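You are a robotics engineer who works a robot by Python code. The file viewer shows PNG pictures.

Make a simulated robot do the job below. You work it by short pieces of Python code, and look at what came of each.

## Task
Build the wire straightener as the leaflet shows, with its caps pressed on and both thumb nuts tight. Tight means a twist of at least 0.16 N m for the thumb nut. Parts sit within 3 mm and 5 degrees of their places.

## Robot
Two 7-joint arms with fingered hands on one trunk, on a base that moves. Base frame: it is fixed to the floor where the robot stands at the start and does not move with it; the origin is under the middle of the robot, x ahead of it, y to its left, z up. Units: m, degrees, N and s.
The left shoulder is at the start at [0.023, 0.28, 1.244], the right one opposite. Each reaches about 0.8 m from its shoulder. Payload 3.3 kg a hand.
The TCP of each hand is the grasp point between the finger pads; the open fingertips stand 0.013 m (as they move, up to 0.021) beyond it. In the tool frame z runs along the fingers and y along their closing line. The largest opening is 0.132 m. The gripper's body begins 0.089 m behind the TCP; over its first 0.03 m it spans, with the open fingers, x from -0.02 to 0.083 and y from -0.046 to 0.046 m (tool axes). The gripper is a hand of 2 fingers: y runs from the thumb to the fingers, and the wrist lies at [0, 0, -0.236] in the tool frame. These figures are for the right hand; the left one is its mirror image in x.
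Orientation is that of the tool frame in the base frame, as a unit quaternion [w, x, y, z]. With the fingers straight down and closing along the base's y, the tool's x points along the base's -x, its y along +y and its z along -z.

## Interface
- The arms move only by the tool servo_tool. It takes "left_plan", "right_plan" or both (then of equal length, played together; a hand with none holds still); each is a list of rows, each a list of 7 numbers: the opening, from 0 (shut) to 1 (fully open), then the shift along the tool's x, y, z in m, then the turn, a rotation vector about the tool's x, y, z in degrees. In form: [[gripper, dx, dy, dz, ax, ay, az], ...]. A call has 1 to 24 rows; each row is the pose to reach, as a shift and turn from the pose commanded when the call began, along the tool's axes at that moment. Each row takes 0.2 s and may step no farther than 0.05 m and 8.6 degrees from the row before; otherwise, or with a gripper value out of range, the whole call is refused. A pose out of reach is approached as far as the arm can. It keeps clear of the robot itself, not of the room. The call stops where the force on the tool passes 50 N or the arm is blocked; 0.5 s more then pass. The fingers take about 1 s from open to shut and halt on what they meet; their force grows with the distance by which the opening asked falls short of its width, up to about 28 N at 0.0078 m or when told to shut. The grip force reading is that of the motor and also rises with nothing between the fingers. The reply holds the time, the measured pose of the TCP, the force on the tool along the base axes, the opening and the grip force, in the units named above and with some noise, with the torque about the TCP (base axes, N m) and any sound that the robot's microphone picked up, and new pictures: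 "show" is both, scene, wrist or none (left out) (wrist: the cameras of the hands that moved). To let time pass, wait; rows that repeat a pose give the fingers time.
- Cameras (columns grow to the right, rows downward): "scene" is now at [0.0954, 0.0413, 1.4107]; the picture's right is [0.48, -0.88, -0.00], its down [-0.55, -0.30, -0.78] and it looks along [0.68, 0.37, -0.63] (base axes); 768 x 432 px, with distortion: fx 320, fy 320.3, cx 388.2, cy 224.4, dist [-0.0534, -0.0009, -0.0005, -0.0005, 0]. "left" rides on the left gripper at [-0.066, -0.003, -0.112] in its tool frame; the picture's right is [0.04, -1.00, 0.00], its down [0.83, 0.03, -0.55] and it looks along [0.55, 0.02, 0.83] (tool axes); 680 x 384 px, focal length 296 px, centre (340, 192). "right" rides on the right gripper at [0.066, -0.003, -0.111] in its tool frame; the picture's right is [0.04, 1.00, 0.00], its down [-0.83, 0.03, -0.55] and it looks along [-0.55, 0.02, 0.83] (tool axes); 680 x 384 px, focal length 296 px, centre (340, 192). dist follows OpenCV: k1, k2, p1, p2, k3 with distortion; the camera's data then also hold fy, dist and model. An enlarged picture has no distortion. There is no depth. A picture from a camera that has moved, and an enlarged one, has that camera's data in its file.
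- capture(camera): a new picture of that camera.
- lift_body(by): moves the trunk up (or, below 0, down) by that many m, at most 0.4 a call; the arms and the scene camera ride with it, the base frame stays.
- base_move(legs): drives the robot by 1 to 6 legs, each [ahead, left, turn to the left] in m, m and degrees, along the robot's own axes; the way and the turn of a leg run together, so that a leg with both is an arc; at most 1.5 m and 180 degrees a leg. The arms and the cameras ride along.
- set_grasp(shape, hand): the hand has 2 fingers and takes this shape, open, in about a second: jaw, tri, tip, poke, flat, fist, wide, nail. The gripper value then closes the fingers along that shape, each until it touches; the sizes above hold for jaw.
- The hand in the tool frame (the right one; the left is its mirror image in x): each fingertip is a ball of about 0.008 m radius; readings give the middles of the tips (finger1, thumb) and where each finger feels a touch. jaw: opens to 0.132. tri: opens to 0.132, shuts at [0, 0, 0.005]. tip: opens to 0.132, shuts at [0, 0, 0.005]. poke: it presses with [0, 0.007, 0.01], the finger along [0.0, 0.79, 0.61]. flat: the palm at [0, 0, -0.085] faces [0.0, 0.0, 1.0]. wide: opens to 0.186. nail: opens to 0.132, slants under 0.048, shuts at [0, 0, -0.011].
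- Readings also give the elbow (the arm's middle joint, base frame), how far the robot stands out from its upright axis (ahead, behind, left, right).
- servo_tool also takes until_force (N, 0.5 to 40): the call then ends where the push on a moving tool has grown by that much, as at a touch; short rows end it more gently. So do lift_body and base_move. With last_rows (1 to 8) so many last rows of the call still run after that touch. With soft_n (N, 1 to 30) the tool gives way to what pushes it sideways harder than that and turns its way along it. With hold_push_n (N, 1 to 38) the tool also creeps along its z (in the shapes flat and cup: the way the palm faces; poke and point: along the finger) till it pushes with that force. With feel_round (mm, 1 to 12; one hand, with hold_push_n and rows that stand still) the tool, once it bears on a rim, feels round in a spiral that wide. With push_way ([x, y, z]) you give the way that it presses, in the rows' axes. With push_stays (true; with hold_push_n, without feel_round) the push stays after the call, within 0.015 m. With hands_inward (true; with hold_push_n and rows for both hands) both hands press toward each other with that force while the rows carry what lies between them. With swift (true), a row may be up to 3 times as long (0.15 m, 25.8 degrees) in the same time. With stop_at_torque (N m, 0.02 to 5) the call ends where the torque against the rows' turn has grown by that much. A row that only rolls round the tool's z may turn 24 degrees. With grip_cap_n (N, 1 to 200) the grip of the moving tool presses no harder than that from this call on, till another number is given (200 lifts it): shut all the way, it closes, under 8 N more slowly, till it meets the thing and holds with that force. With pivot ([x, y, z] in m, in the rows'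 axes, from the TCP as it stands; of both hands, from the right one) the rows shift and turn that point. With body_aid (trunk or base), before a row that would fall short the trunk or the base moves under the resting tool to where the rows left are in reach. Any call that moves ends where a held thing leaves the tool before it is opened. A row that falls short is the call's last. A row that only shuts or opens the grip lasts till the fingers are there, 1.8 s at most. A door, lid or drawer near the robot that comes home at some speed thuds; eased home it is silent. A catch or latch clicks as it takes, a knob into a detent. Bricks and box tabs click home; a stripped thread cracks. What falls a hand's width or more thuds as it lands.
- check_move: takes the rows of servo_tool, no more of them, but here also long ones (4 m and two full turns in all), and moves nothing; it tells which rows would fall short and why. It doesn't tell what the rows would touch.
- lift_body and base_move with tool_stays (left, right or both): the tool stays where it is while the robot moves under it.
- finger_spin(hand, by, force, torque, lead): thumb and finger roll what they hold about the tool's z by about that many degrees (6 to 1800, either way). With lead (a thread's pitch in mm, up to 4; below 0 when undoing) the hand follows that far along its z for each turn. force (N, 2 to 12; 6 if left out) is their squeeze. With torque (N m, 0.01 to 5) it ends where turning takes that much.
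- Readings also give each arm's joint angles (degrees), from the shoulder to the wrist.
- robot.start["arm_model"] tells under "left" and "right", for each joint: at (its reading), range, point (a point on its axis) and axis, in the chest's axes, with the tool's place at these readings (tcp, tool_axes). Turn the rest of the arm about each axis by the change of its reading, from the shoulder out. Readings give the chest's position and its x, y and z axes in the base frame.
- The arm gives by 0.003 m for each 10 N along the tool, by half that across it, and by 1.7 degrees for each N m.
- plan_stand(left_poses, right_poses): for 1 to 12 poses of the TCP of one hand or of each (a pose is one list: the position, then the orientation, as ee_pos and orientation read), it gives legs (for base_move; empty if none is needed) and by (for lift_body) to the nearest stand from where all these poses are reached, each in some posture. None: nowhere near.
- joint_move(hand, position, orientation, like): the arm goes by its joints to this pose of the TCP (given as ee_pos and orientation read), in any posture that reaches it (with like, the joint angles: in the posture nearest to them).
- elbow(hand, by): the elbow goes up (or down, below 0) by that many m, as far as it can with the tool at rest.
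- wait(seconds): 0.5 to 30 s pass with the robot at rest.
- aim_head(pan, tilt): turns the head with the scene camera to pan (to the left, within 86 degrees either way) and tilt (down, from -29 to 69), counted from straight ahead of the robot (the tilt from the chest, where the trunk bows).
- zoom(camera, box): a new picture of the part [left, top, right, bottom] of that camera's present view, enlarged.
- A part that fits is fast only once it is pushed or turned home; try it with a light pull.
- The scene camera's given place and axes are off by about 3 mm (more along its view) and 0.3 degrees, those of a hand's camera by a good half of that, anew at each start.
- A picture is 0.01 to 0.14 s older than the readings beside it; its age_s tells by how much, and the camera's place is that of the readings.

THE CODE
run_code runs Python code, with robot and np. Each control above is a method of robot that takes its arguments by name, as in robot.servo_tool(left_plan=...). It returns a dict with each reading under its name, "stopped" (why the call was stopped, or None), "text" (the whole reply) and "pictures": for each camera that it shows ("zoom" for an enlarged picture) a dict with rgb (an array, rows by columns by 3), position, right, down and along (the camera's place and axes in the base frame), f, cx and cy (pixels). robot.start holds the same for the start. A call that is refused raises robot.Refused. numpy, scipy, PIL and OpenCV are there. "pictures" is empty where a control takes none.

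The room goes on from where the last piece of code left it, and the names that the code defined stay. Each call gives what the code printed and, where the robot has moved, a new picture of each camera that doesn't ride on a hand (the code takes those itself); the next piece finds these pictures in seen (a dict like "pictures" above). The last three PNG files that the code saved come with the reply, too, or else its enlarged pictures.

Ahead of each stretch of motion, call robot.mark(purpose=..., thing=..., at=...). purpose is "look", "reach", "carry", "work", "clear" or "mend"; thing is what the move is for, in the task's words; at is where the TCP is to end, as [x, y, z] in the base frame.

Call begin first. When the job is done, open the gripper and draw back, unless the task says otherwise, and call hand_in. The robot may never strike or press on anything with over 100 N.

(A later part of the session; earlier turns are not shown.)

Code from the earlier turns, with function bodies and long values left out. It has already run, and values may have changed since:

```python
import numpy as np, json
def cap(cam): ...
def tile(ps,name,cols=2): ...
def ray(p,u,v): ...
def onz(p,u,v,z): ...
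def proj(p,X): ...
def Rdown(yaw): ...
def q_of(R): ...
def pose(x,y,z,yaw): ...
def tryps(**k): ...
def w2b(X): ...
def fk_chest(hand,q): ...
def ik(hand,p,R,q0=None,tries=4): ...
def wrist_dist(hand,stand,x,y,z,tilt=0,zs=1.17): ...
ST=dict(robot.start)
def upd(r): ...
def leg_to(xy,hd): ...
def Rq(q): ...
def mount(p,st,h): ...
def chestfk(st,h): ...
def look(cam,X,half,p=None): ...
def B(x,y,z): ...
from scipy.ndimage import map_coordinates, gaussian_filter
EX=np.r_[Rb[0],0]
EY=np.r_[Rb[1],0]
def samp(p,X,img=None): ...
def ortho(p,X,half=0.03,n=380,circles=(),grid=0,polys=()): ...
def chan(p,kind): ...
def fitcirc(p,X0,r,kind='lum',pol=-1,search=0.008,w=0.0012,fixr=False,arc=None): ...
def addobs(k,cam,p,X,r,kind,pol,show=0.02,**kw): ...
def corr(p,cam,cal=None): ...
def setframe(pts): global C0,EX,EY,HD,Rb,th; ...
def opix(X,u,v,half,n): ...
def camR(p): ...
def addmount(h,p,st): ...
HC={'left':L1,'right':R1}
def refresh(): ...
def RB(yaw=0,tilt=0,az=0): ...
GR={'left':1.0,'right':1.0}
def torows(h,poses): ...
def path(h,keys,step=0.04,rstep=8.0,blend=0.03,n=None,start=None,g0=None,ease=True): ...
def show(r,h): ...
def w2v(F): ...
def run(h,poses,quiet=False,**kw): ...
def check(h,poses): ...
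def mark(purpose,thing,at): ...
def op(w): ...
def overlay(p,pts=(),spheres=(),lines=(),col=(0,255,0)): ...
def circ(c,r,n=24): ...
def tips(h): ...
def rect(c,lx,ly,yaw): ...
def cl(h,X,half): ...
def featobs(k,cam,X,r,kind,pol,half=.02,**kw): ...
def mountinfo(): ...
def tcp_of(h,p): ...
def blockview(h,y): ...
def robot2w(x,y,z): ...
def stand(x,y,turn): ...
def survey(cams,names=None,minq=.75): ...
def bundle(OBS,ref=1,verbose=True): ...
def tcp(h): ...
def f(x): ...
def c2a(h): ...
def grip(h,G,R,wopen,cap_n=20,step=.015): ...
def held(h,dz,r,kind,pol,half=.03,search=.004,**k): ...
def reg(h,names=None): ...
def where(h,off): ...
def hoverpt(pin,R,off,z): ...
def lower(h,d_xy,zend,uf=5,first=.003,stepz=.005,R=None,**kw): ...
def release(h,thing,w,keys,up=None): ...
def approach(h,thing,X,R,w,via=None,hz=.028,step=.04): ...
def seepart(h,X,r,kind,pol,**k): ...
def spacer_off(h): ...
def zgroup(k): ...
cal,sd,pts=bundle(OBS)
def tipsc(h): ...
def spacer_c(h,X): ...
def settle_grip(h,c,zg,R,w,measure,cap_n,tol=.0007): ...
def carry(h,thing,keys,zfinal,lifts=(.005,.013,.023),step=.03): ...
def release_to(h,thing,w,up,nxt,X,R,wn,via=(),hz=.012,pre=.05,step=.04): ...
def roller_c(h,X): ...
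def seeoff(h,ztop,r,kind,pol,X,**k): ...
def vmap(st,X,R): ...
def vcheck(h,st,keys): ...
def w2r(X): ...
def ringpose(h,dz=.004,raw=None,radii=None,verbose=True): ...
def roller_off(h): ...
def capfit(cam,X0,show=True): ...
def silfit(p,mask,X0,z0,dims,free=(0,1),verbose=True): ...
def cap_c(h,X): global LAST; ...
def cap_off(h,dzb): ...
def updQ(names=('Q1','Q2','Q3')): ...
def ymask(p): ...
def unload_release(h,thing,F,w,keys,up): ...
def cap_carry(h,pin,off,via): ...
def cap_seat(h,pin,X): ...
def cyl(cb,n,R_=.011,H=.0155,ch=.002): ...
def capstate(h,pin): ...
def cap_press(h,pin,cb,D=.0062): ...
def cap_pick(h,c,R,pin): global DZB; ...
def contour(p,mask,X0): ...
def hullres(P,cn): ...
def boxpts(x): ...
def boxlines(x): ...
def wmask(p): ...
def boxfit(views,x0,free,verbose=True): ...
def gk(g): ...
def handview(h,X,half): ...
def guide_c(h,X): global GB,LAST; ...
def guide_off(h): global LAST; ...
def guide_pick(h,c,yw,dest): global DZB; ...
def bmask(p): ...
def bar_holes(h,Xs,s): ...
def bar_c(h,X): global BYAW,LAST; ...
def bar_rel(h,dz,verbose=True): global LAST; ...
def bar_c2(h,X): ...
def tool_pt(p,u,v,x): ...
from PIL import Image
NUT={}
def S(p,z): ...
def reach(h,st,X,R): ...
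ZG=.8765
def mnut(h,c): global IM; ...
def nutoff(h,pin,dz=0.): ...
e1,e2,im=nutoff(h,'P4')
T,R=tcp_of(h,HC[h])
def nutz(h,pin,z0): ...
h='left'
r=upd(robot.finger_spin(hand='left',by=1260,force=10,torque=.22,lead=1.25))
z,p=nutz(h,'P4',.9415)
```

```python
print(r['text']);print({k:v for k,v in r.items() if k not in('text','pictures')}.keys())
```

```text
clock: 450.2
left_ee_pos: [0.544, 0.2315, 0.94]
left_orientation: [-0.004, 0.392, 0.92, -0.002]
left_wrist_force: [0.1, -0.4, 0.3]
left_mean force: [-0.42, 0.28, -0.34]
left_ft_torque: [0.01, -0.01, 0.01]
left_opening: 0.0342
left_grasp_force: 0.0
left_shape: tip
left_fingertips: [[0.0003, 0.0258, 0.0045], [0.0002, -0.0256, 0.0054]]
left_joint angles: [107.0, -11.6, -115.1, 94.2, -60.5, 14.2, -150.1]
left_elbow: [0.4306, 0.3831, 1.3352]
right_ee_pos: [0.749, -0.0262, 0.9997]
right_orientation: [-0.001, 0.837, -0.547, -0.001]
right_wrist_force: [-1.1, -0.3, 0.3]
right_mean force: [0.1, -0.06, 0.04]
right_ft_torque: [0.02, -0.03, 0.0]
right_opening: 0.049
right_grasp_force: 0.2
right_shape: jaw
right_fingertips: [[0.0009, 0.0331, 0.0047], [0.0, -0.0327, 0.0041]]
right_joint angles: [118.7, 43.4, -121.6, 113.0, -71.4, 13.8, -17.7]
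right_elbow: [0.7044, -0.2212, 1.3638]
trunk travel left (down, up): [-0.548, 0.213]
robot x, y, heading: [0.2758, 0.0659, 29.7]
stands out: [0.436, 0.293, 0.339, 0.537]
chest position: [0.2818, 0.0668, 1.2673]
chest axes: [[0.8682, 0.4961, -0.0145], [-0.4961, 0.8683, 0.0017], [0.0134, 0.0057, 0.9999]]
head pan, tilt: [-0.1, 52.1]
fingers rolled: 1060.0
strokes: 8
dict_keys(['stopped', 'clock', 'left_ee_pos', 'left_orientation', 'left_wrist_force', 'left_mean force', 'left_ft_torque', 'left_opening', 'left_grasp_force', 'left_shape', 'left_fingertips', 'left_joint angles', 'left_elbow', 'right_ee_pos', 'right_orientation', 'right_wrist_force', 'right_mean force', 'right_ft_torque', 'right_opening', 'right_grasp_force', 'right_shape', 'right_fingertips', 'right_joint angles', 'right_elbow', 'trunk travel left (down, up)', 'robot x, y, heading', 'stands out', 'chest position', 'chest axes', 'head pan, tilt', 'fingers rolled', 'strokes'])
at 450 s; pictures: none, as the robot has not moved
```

```python
h='left'
T,R=tcp(h);d=R.inv().apply(S('P4',.9412)+.0006*EX-T);print((d*1e3).round(1))
d=[float(x) for x in d]
angs=[-6,-26,-48,-70,-92,-114,-134,-146,-150]
rows=[[op(.039)]+d+[0,0,a] for a in angs]+[[0]+d+[0,0,-150]]
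print(robot.check_move(left_plan=rows)['text'][:200])
mark('work','thumb nut',S('P4',.9412))
r=upd(robot.servo_tool(left_plan=rows,grip_cap_n=15));GR[h]=0;refresh();show(r,h)
z,p=nutz(h,'P4',.9405);P_BEFORE=p
off,rr,q,im,p2=held(h,z-tcp(h)[0][2],.0048,'r',1,w=.0006)
tile([p,cl('right',S('P4',.93),.03)],'a.png',2)
```

```text
[ 0.6  1.  -1.2]
every row is in reach
left fingertips at the last pose, as now bent (base frame): [[0.519, 0.227, 0.936], [0.569, 0.239, 0.935]]
left t 453.6 tcp [-0.0258 -0.107   0.9406] yaw 59.3 lean [-0.3  0.2] F [ 2.  -0.1  0.2] M [-0.06  0.03  0.08] open 0.0236 gf 14.7 stop: None
    left_touch: [[0.0001, 0.0155, 0.0051], [0.001, -0.0143, 0.0046]] | left joints allow a turn about the tool's z of: [130.0, -180.0]
reg [-0.1  1.   0.9] [('P3', [-0.5, 1.4]), ('P4', [-0.4, 0.7]), ('Q3', [-3.8, -3.3]), ('sBR', [0.4, 0.5]), ('sFR', [-0.3, 0.4])]
nut top z 0.9402 r 4.81 q 1.0
held at [0.8 0.1 0.4] r 4.81 q 1.0
at 454 s; pictures: scene, a.png
```

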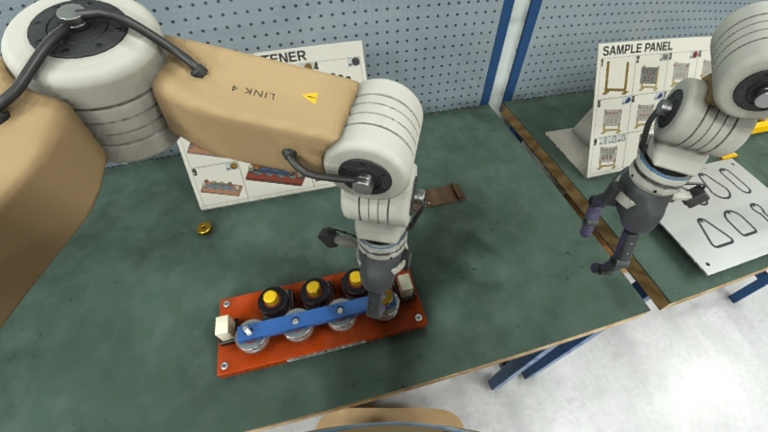

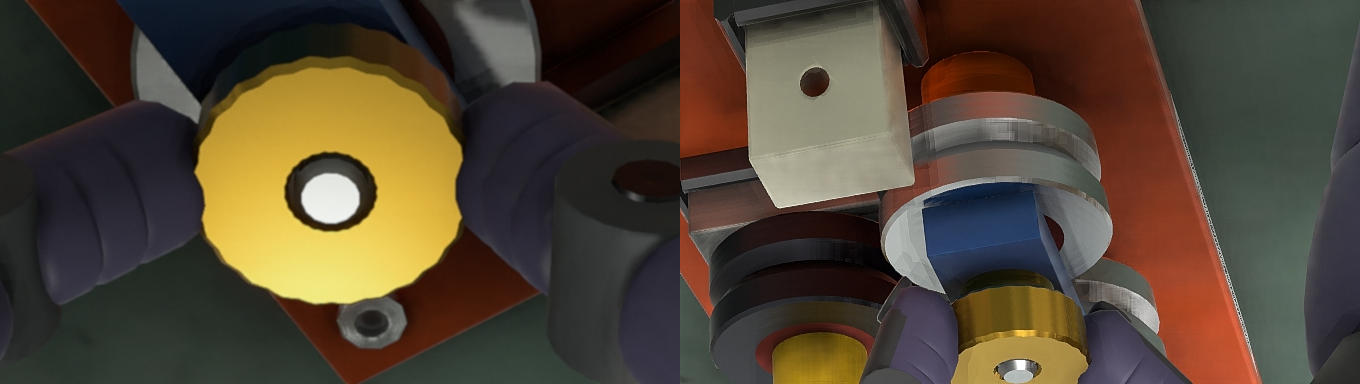

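```python
h='left'
rows=[[0,0,0,0,0,0,4.0*k] for k in range(1,25)]
r=upd(robot.servo_tool(left_plan=rows,stop_at_torque=.13));refresh();show(r,h);print(r['left_fingertips'])
z,p=nutz(h,'P4',.9405)
tile([P_BEFORE,p,cl('right',S('P4',.93),.03)],'a.png',2)
```

```text
left t 455.2 tcp [-0.0248 -0.1072  0.9397] yaw 43.5 lean [-0.2  0.6] F [-1.3 -0.6 -0.2] M [ 0.01 -0.01  0.13] open 0.0236 gf 14.9 stop: stopped in row 5 (left hand): the torque grew by the amount asked; the commanded pose is now the measured one
    left_touch: [[-0.0011, 0.0153, 0.0048], [0.0016, -0.0141, 0.005]] | left joints allow a turn about the tool's z of: [120.0, -190.0] | stopped in row 5 (left hand): the torque grew by the amount asked; the commanded pose is now the measured one
[[0.0001, 0.0206, 0.0046], [-0.0008, -0.0197, 0.0058]]
reg [ 1.3  1.1 -0.2] [('P3', [1.2, 1.1]), ('P4', [1.5, 1.1]), ('sBR', [1.4, 1.4]), ('sFR', [1.6, 1.1])]
nut top z 0.9403 r 4.81 q 1.0
at 455 s; pictures: scene, a.png
```

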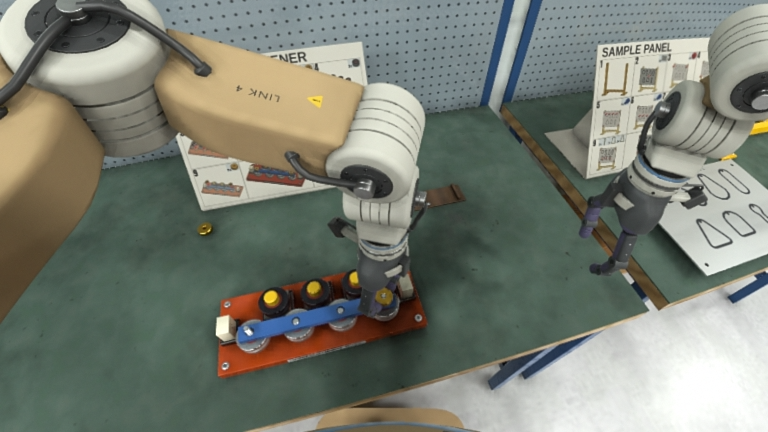

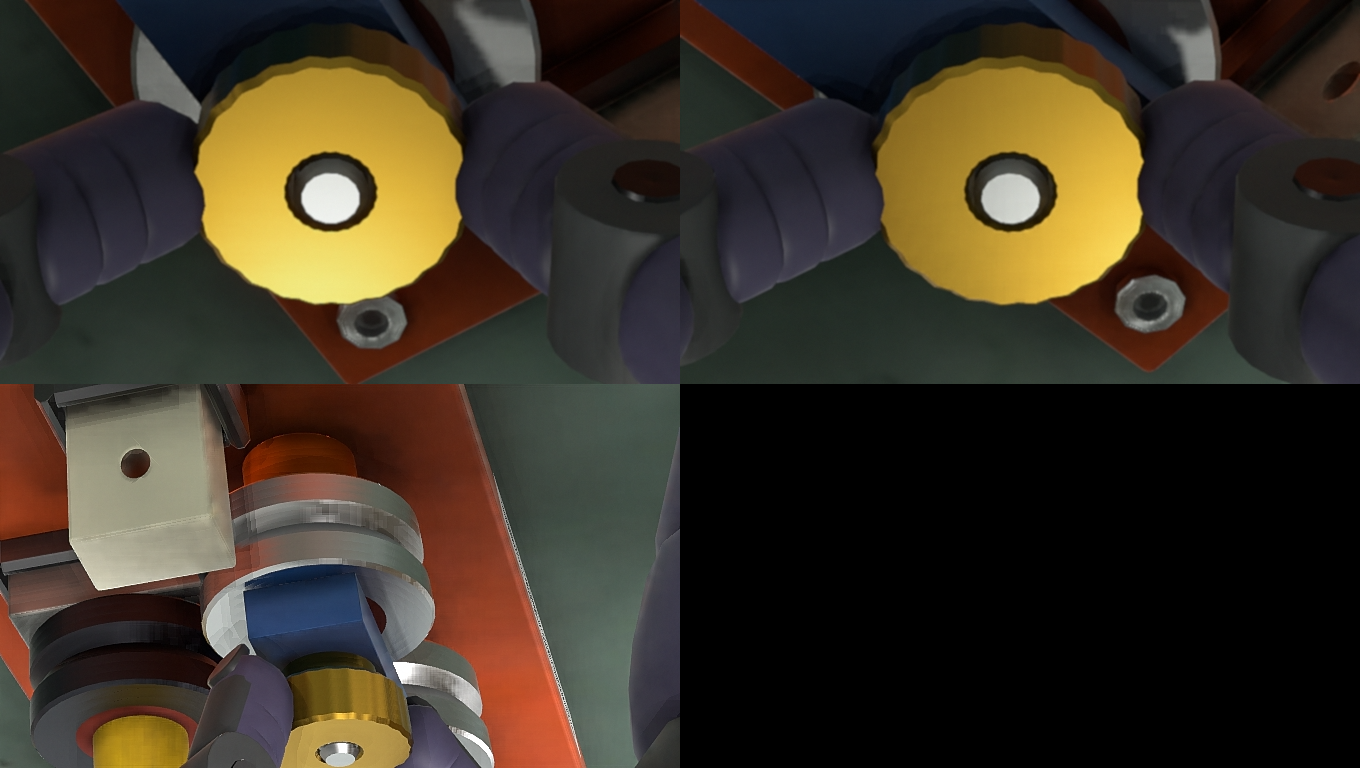

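```python
h='left'
def knurl(h,pin,z,p=None):
    g=reg(h);X=S(pin,z)+g;p=p or cl(h,X,.022);c,rr,q=fitcirc(p,X,.0048,'r',1,search=.004,w=.0006)
    img=chan(p,'r');ang=np.radians(np.arange(0,360,1.));D=np.cos(ang)[:,None]*EX+np.sin(ang)[:,None]*EY;t=np.linspace(.0128,.0155,55)
    o=gaussian_filter(samp(p,c[None,None]+t[None,:,None]*D[:,None,:],img),(0,1.2));e=t[np.gradient(o,axis=1).argmin(1)]
    from scipy.ndimage import median_filter
    e=np.clip(e-median_filter(e,33,mode='wrap'),-.0003,.0003)
    sp={n:(e*np.exp(-1j*n*ang)).mean() for n in range(16,32)};n=max(sp,key=lambda k:abs(sp[k]))
    ph=-np.degrees(np.angle(sp[n]))/n%(360/n);print('teeth',n,'phase %.1f of %.1f'%(ph,360/n),'amp',round(abs(sp[n])*1e3,3));return ph
ph0=knurl(h,'P4',.9403)
rows=[[0,0,0,0,0,0,3.0*k] for k in range(1,17)]
r=upd(robot.servo_tool(left_plan=rows,stop_at_torque=.11));refresh();show(r,h);print(r['left_fingertips'])
ph1=knurl(h,'P4',.9403)
z,p=nutz(h,'P4',.9405)
tile([p,cl('right',S('P4',.93),.03)],'a.png',2)
```

```text
reg [ 1.3  1.  -0.3] [('P3', [1.2, 1.0]), ('P4', [1.5, 1.1]), ('sBR', [1.4, 1.4]), ('sFR', [1.6, 1.1])]
teeth 24 phase 6.1 of 15.0 amp 0.045
left t 458.9 tcp [-0.025  -0.1079  0.9401] yaw 5.2 lean [0.1 0.6] F [-1.3  0.1  0.1] M [ 0.01 -0.01  0.23] open 0.0236 gf 14.9 stop: stopped in row 14 (left hand): the torque grew by the amount asked; the commanded pose is now the measured one
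    left_touch: [[-0.0016, 0.015, 0.0063], [0.0006, -0.0142, 0.0056]] | left joints allow a turn about the tool's z of: [80.0, -230.0] | stopped in row 14 (left hand): the torque grew by the amount asked; the commanded pose is now the measured one
[[0.0001, 0.0206, 0.0046], [-0.0008, -0.0197, 0.0058]]
reg [1.  0.6 0.8] [('P2', [0.4, 1.6]), ('P3', [0.6, 1.2]), ('P4', [0.8, 0.4])]
teeth 24 phase 0.0 of 15.0 amp 0.048
reg [1.  0.6 0.7] [('P2', [0.3, 1.6]), ('P3', [0.5, 1.1]), ('P4', [0.8, 0.4])]
nut top z 0.9399 r 4.87 q 1.0
at 459 s; pictures: scene, a.png
```

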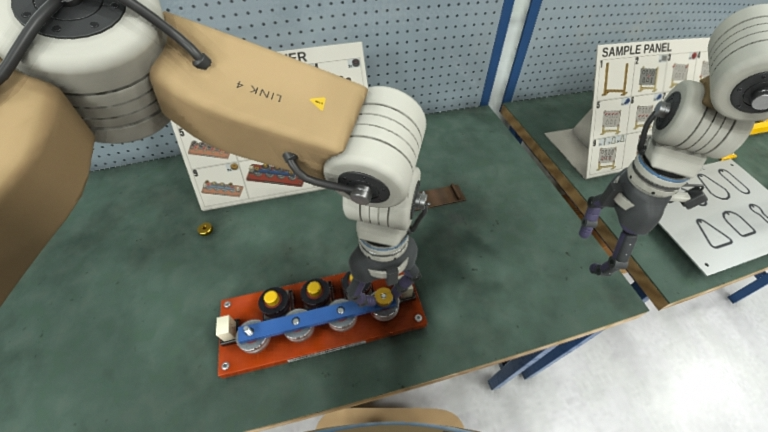

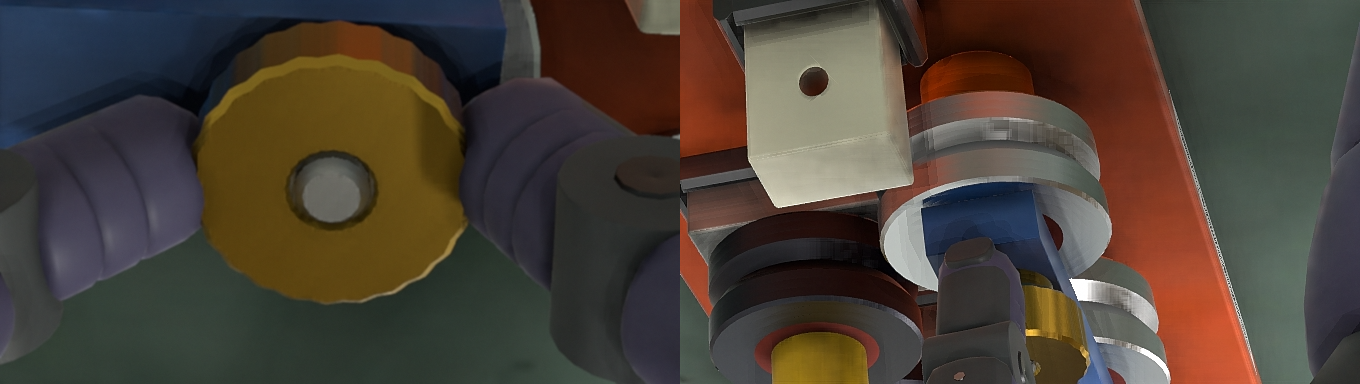

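```python
s=cap('scene');Image.fromarray(s['rgb']).resize((1536,864),Image.LANCZOS).save('a.png')
s=corr(s,'scene')
bl=onz(s,201.5,210.5,.86);br=onz(s,381,180,.86);print(w2b(bl).round(3),w2b(br).round(3))
o,v=ray(s,363,42);t=((br-o)@EY)/(v@EY);tr=o+t*v;print('top right',w2b(tr).round(3))
X=NUT['nut1'];p=cl('scene',X,.025);c,rr,q=fitcirc(p,X,.0147,'r',-1,search=.006);print(w2b(c).round(4),rr,q)
for yw in(90,120,150,180):
    print(yw,[robot.check_move(left_plan=torows('left',[(S('P4',.99),RB(45),.3),(B(.12,.08,1.0),RB(90),.3),(X+[0,0,.05],RB(yw),.3),(X,RB(yw),.3),(X+[0,0,.08],RB(yw),.3),(S('P1',.985),RB(yw),.3),(S('P1',.94),RB(yw),.3)]))['text'].split('\n')[0]])
```

```text
[0.322 0.241 0.86 ] [ 0.31  -0.185  0.86 ]
top right [ 0.441 -0.185  1.132]
[0.2509 0.2201 0.876 ] 0.014941219472757106 0.8611111111111112
90 ['every row is in reach']
120 ['every row is in reach']
150 ['every row is in reach']
180 ['every row is in reach']
at 459 s; pictures: scene, a.png
```

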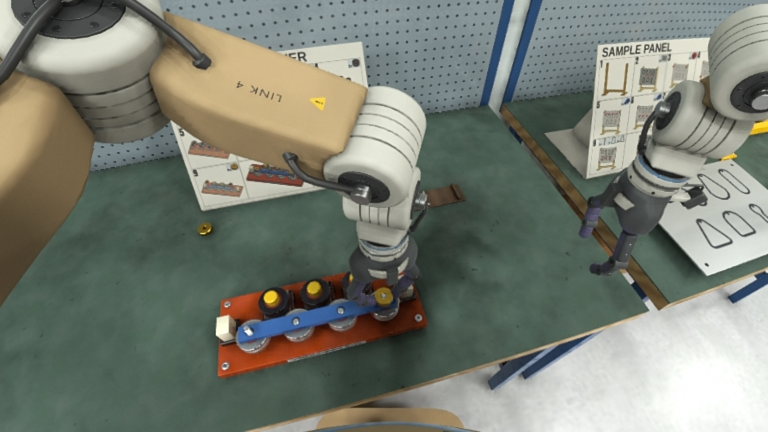

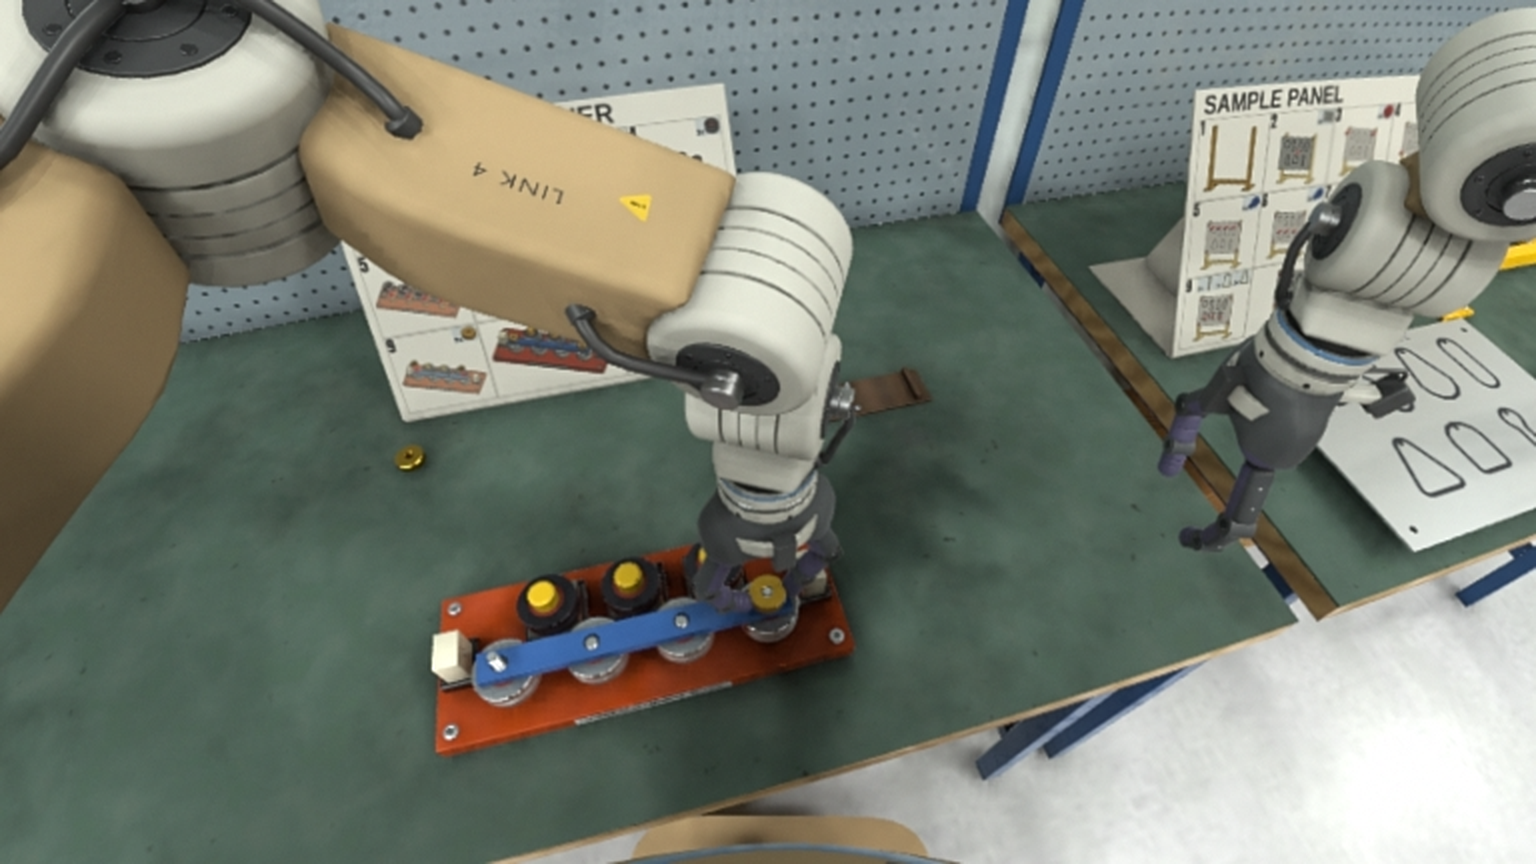

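```python
h='left';Rg=RB(125);X=np.r_[c[:2],ZG]
T,R0=tcp(h);U=np.r_[T[:2],.975]
ps=[(T,R0,op(.044)),(T+[0,0,.012],R0,op(.044))]
p2=path(h,[(U,RB(12),op(.044)),(B(.11,.06,.985),RB(70),None),(X+[0,0,.06]-.008*EX,Rg,None),(X+[0,0,.016],Rg,None)],start=ps[-1][:2],g0=op(.044),step=.04,blend=.025)
t=robot.check_move(left_plan=torows(h,(ps+p2)[:24]))['text'].split('\n')[0];print(len(ps+p2),t)
if 'every row' in t:
    mark('clear','thumb nut',U);r=run(h,ps,quiet=True)
    if not r['stopped']:
        mark('reach','thumb nut',X);r=run(h,p2)
        c=mnut(h,X);print(w2b(c).round(4))
        tile([IM,cl(h,c,.04),cl('scene',S('P4',.94),.03),HC[h]],'a.png',2)
```

```text
20 every row is in reach
left t 465.2 tcp [0.2509 0.2205 0.8924] yaw 124.9 lean [ 0.2 -0. ] F [ 0.4 -0.1  0.1] M [ 0.04 -0.01  0.02] open 0.0437 gf 0.1 stop: None
    left joints allow a turn about the tool's z of: [170.0, -220.0]
part from TCP (tool axes, mm) [-0.7 -1.6 16.4] r 4.5 q 0.72
[0.2519 0.222  0.876 ]
at 465 s; pictures: scene, a.png
```

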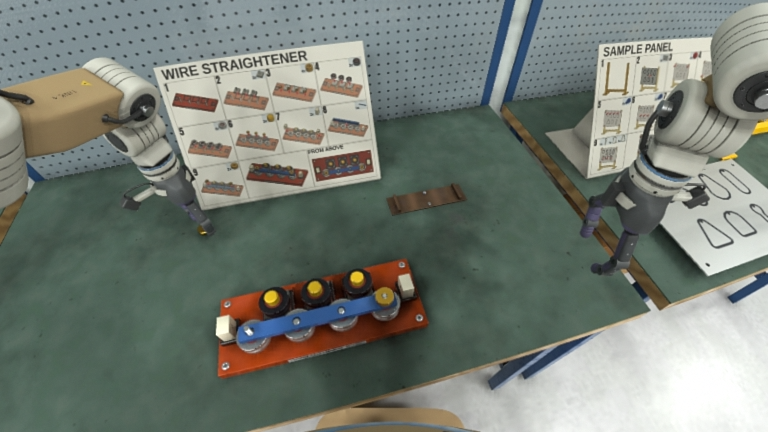

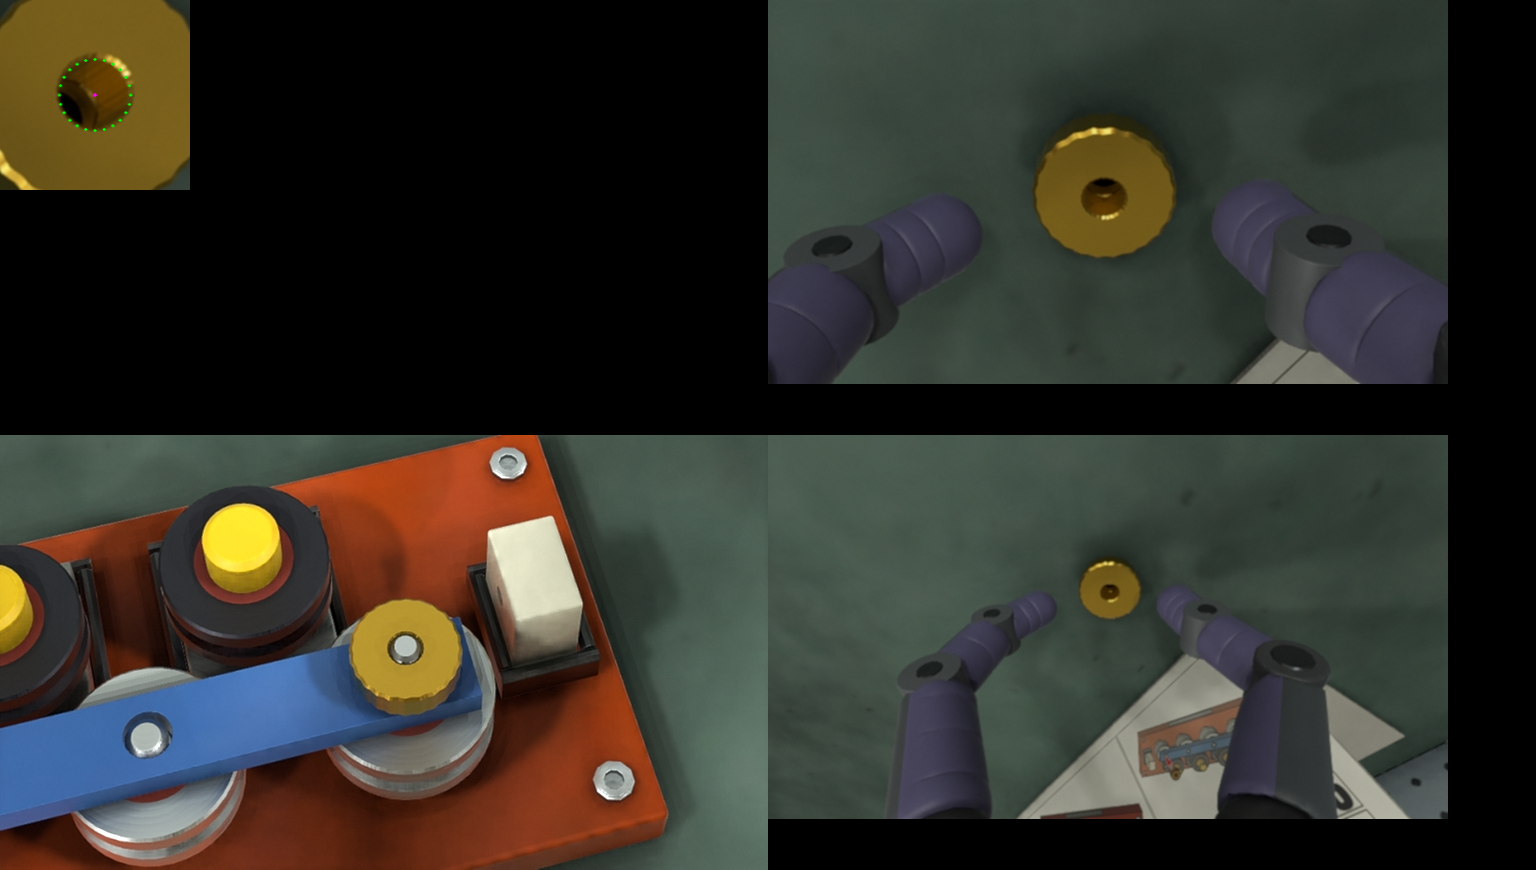

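```python
def mnut(h,c):
    global IM
    v=HC[h]['position']-c;a0=np.degrees(np.arctan2(v@EY,v@EX))
    c1,IM=seeoff(h,.876,.0048,'r',1,c,w=.0006,fixr=True,arc=(a0-110,a0+110));return c1
c=mnut(h,X)
r=settle_grip(h,c,ZG,Rg,.044,mnut,7)
def heldnut(h,dz=0.):
    T,R=tcp_of(h,HC[h]);v=HC[h]['position']-T;a0=np.degrees(np.arctan2(v@EY,v@EX))
    return held(h,dz,.0048,'r',1,w=.0006,fixr=True,arc=(a0-110,a0+110))
off,rr,q,im,p=heldnut(h)
tile([im,p],'a.png',2);print(r['left_fingertips'])
```

```text
part from TCP (tool axes, mm) [-0.4 -1.8 16.4] r 4.8 q 0.88
part from TCP (tool axes, mm) [-0.7 -0.9 -0.3] r 4.8 q 0.98
left t 467.7 tcp [0.2515 0.22   0.8757] yaw 124.9 lean [ 0.1 -0.1] F [ 0.3 -0.3 -0.2] M [ 0.01  0.02 -0.04] open 0.0246 gf 7.1 stop: None
    left_mean force: [0.2, 0.23, 0.2] | left_touch: [[-0.0001, 0.0162, 0.0047], [0.0002, -0.0126, 0.0055]] | right_mean force: [-0.12, -0.04, 0.16] | left joints allow a turn about the tool's z of: [170.0, -210.0]
held at [-0.1  1.4 -0. ] r 4.8 q 0.95
[[-0.0001, 0.0222, 0.0047], [0.0001, -0.0188, 0.005]]
at 468 s; pictures: scene, a.png
```

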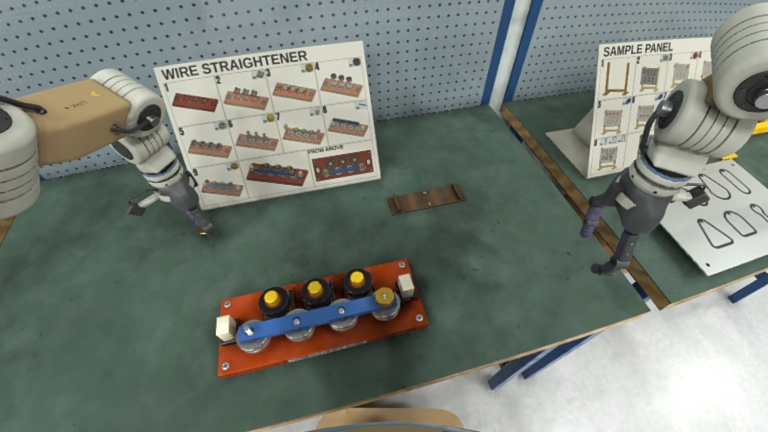

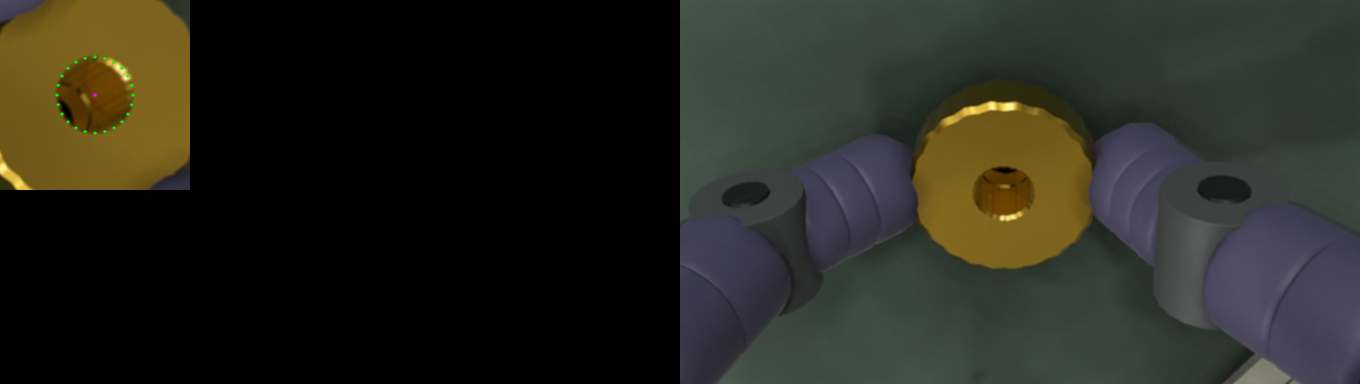

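```python
h='left'
for ya in (200,215,240,260):
    ps=[(X+[0,0,.06],Rg,0),(B(.12,.16,.985),RB((125+ya)/2),0),(S('P1',.985),RB(ya),0),(S('P1',.945),RB(ya),0)]+[(S('P1',.943),RB(y),0) for y in np.arange(ya-20,-141,-20)]
    t=robot.check_move(left_plan=torows(h,ps[:24]))['text'].split('\n')[0];print(ya,len(ps),t[:420])
```

```text
200 21 left hand would fall short: row 17, 18, 19, 20 (row 17: joint 5, 7 at its end (1 is at the shoulder); short by 0.001 m and 65.0 degrees; another posture of the arm reaches the last pose; with body_aid the robot looks for a place from which the rows are in reach)
215 21 left hand would fall short: row 18, 19, 20, 21 (row 18: joint 5, 7 at its end (1 is at the shoulder); short by 0.001 m and 60.0 degrees; another posture of the arm reaches the last pose; with body_aid the robot looks for a place from which the rows are in reach)
240 23 left hand would fall short: row 3, 4, 19, 20, 21, 22 (row 3: joint 5, 7 at its end (1 is at the shoulder); short by 0.011 m and 4.0 degrees; another posture of the arm reaches the last pose; with body_aid the robot looks for a place from which the rows are in reach)
260 24 left hand would fall short: row 3, 4, 5, 20, 21, 22, 23 (row 3: joint 7 at its end (1 is at the shoulder); short by 0.037 m and 16.0 degrees; another posture of the arm reaches the last pose; with body_aid the robot looks for a place from which the rows are in reach)
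at 468 s; pictures: scene
```

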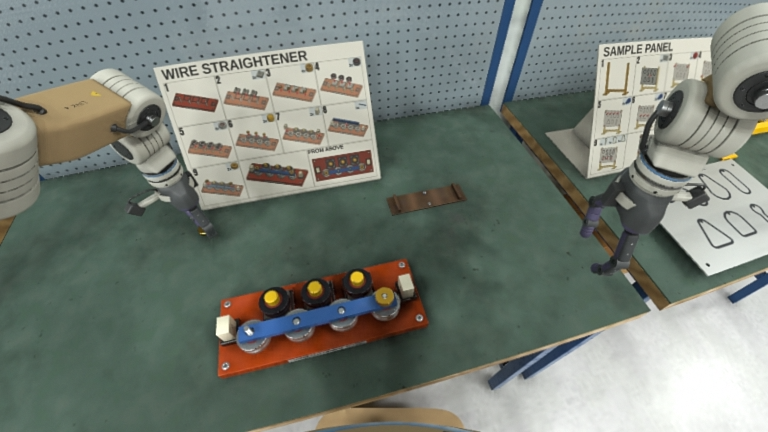

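```python
h='left';R1=RB(210)
H1=hoverpt('P1',R1,off*[1,1,0],.966)
T,_=tcp(h)
r=carry(h,'thumb nut',[(np.r_[T[:2],.935]-.015*EX,RB(132)),(B(.11,.165,.98),RB(168)),(H1+[0,0,.018],R1),(H1,R1)],.945,lifts=(.003,.008,.016,.028))
def nutoff(h,pin,dz=0.):
    T,R=tcp_of(h,HC[h]);off,rr,q,im,p=heldnut(h,dz);N=T+R.apply(off)
    X=S(pin,.925);p=cl(h,X,.02);v=HC[h]['position']-X;a0=np.degrees(np.arctan2(v@EY,v@EX))
    c,r2,q2=fitcirc(p,X,.0066,'blue',1,search=.002,w=.0006,fixr=True,arc=(a0-70,a0+70))
    g=reg(h)
    print('nut-hole',(w2v(N-c)[:2]*1e3).round(1),round(q2,2),' nut-pin by reg',(w2v(N-g-pts[pin])[:2]*1e3).round(1),'z',round((N-g)[2],4),'hole seen',(w2v(c-X)[:2]*1e3).round(1))
    return N-c,N-g-pts[pin],ortho(p,c,.03,384,circles=[(c,.0066)])
e1,e2,im=nutoff(h,'P1')
tile([im,cl(h,tcp(h)[0],.03),HC[h],cl('scene',S('P1',.95),.03)],'a.png',2);print(ST['left_joint angles'])
```

```text
left t 472.1 tcp [-0.0263  0.1087  0.9674] yaw -149.7 lean [-0.2  0.1] F [ 0.1  0.4 -0.6] M [ 0.01  0.   -0.03] open 0.0242 gf 7.0 stop: None
    left_touch: [[-0.0002, 0.0163, 0.0047], [-0.0001, -0.0131, 0.0046]] | left joints allow a turn about the tool's z of: [320.0, -20.0]
held at [-0.1  1.7 -0. ] r 4.8 q 0.97
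reg [-0.8  0.9  0.1] [('P2', [-0.9, 0.9]), ('sBL', [-0.9, 1.0]), ('sFL', [-0.7, 0.9])]
nut-hole [ 1.  -0.9] 1.0  nut-pin by reg [ 1.1 -1.5] z 0.9675 hole seen [-0.7  0.3]
[109.8, 31.5, -111.8, 139.2, -70.3, 2.2, 150.1]
at 472 s; pictures: scene, a.png
```

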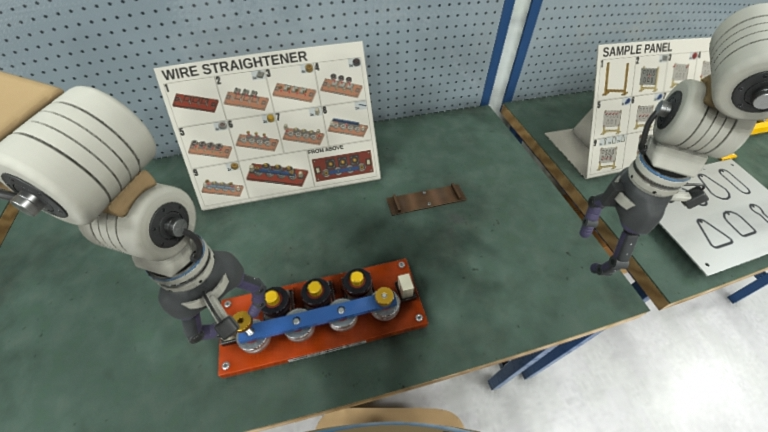

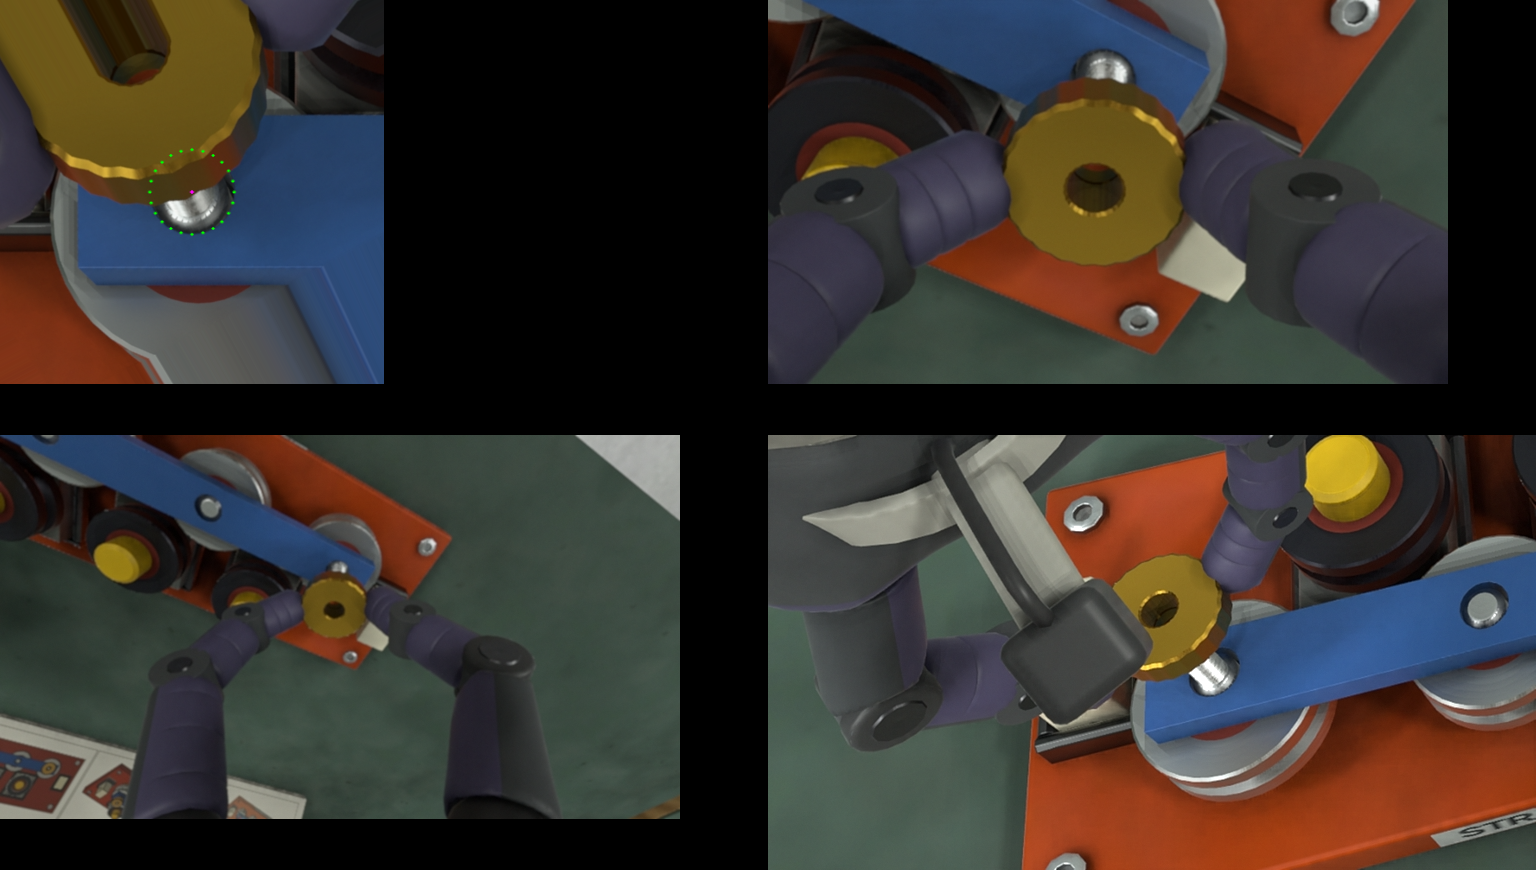

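```python
h='left'
mark('carry','thumb nut',S('P1',.945))
r=lower(h,-.00105*EX+.00135*EY,.942,uf=3,first=.003,stepz=.0025)
e1,e2,im=nutoff(h,'P1')
tile([im,cl(h,tcp(h)[0],.03),cl('scene',S('P1',.95),.03)],'a.png',2);print(r['left_fingertips'],ST['left_joint angles'])
```

```text
left t 474.8 tcp [-0.0266  0.1102  0.9453] yaw -149.8 lean [-0.3  0.1] F [1.2 0.9 0.2] M [ 0.05 -0.02  0.02] open 0.0238 gf 7.1 stop: stopped in row 10 (left hand): the force on the tool changed by as much as was asked; the commanded pose now lies on the row's line, as far along as the tool got
    left_touch: [[0.0, 0.0161, 0.0049], [0.0, -0.0132, 0.0044]] | left joints allow a turn about the tool's z of: [320.0, -20.0] | stopped in row 10 (left hand): the force on the tool changed by as much as was asked; the commanded pose now lies on the row's line, as far along as the tool got
held at [ 0.1  1.  -0. ] r 4.8 q 0.97
reg [0.2 1.3 0.1] [('P1', [0.3, 1.3]), ('P2', [0.2, 1.3]), ('sBL', [0.3, 1.4]), ('sFL', [0.3, 1.4])]
nut-hole [2.6 2.8] 0.57  nut-pin by reg [-0. -0.] z 0.9453 hole seen [-2.4 -1.5]
[[0.0006, 0.0207, 0.0048], [0.0001, -0.0188, 0.005]] [105.6, 30.8, -113.5, 137.7, -70.0, -2.6, 148.8]
at 475 s; pictures: scene, a.png
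```

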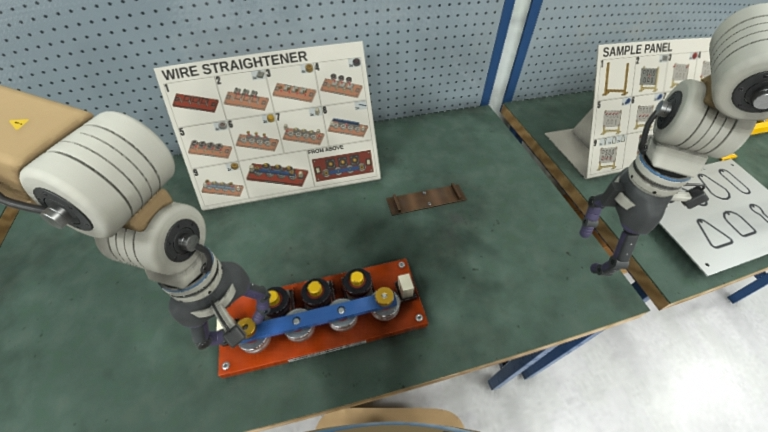

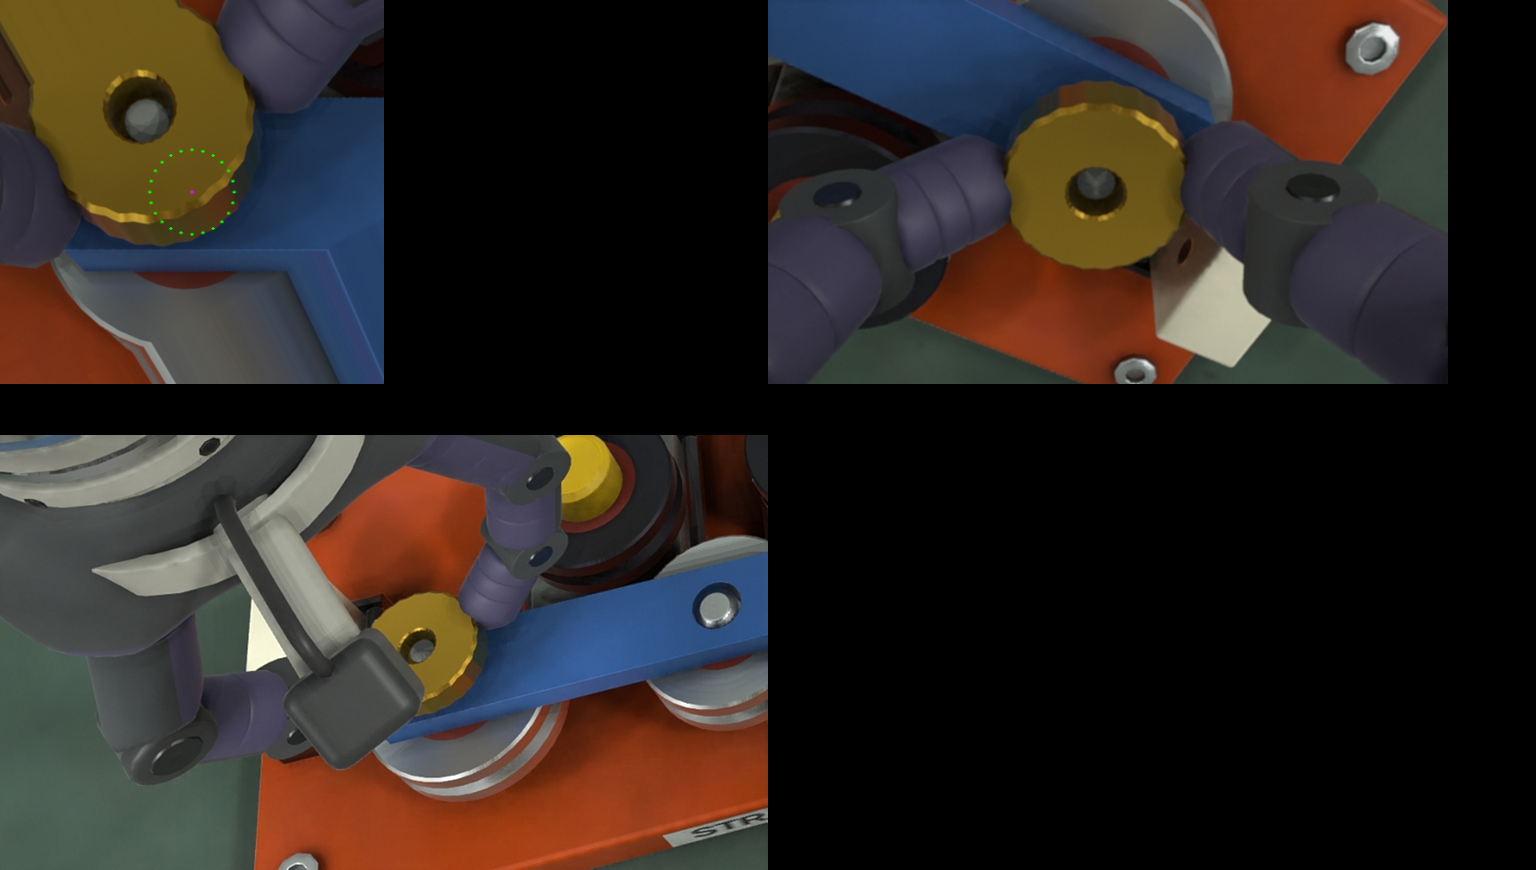

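```python
h='left'
def ramp(total,vmax=23.5):
    n=int(np.ceil((abs(total)-7-16-14-6)/vmax));mid=(abs(total)-43)/n
    return list(np.sign(total)*np.cumsum([7,16]+[mid]*n+[14,6]))
mark('work','thumb nut',S('P1',.9403))
rows=[[0,0,.0008,float(.0003+a/360*.00125),0,0,float(a)] for a in ramp(290)]
try:
    r=robot.servo_tool(left_plan=rows,stop_at_torque=.15);LEADROWS=True
except robot.Refused as e:
    print('refused',e);LEADROWS=False
    rows=[[0,0,.0008,0,0,0,float(a)] for a in ramp(290)]
    r=robot.servo_tool(left_plan=rows,stop_at_torque=.15,hold_push_n=1.5)
upd(r);refresh();show(r,h);print(ST['left_joint angles'])
z,p=nutz(h,'P1',.944);off,*_=heldnut(h,z-tcp(h)[0][2])
tile([p,cl('scene',S('P1',.95),.03)],'a.png',2)
```

```text
left t 478.2 tcp [-0.0274  0.1094  0.9446] yaw -80.0 lean [-0.1  0.2] F [-0.6 -0.7  0.6] M [ 0.01 -0.01  0.07] open 0.0221 gf 6.3 stop: None
    left_touch: [[-0.0011, 0.0152, 0.0048], [0.0013, -0.0145, 0.0048]] | left joints allow a turn about the tool's z of: [30.0, -310.0]
[107.0, 30.4, -114.3, 138.0, -69.1, -2.0, -141.0]
reg [-0.1  0.7 -0.9] [('P1', [-0.1, 0.2]), ('sBL', [-0.5, 0.1]), ('sFL', [0.3, 0.1])]
nut top z 0.9444 r 4.84 q 1.0
held at [-0.2  0.6  0.1] r 4.8 q 1.0
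at 478 s; pictures: scene, a.png
```

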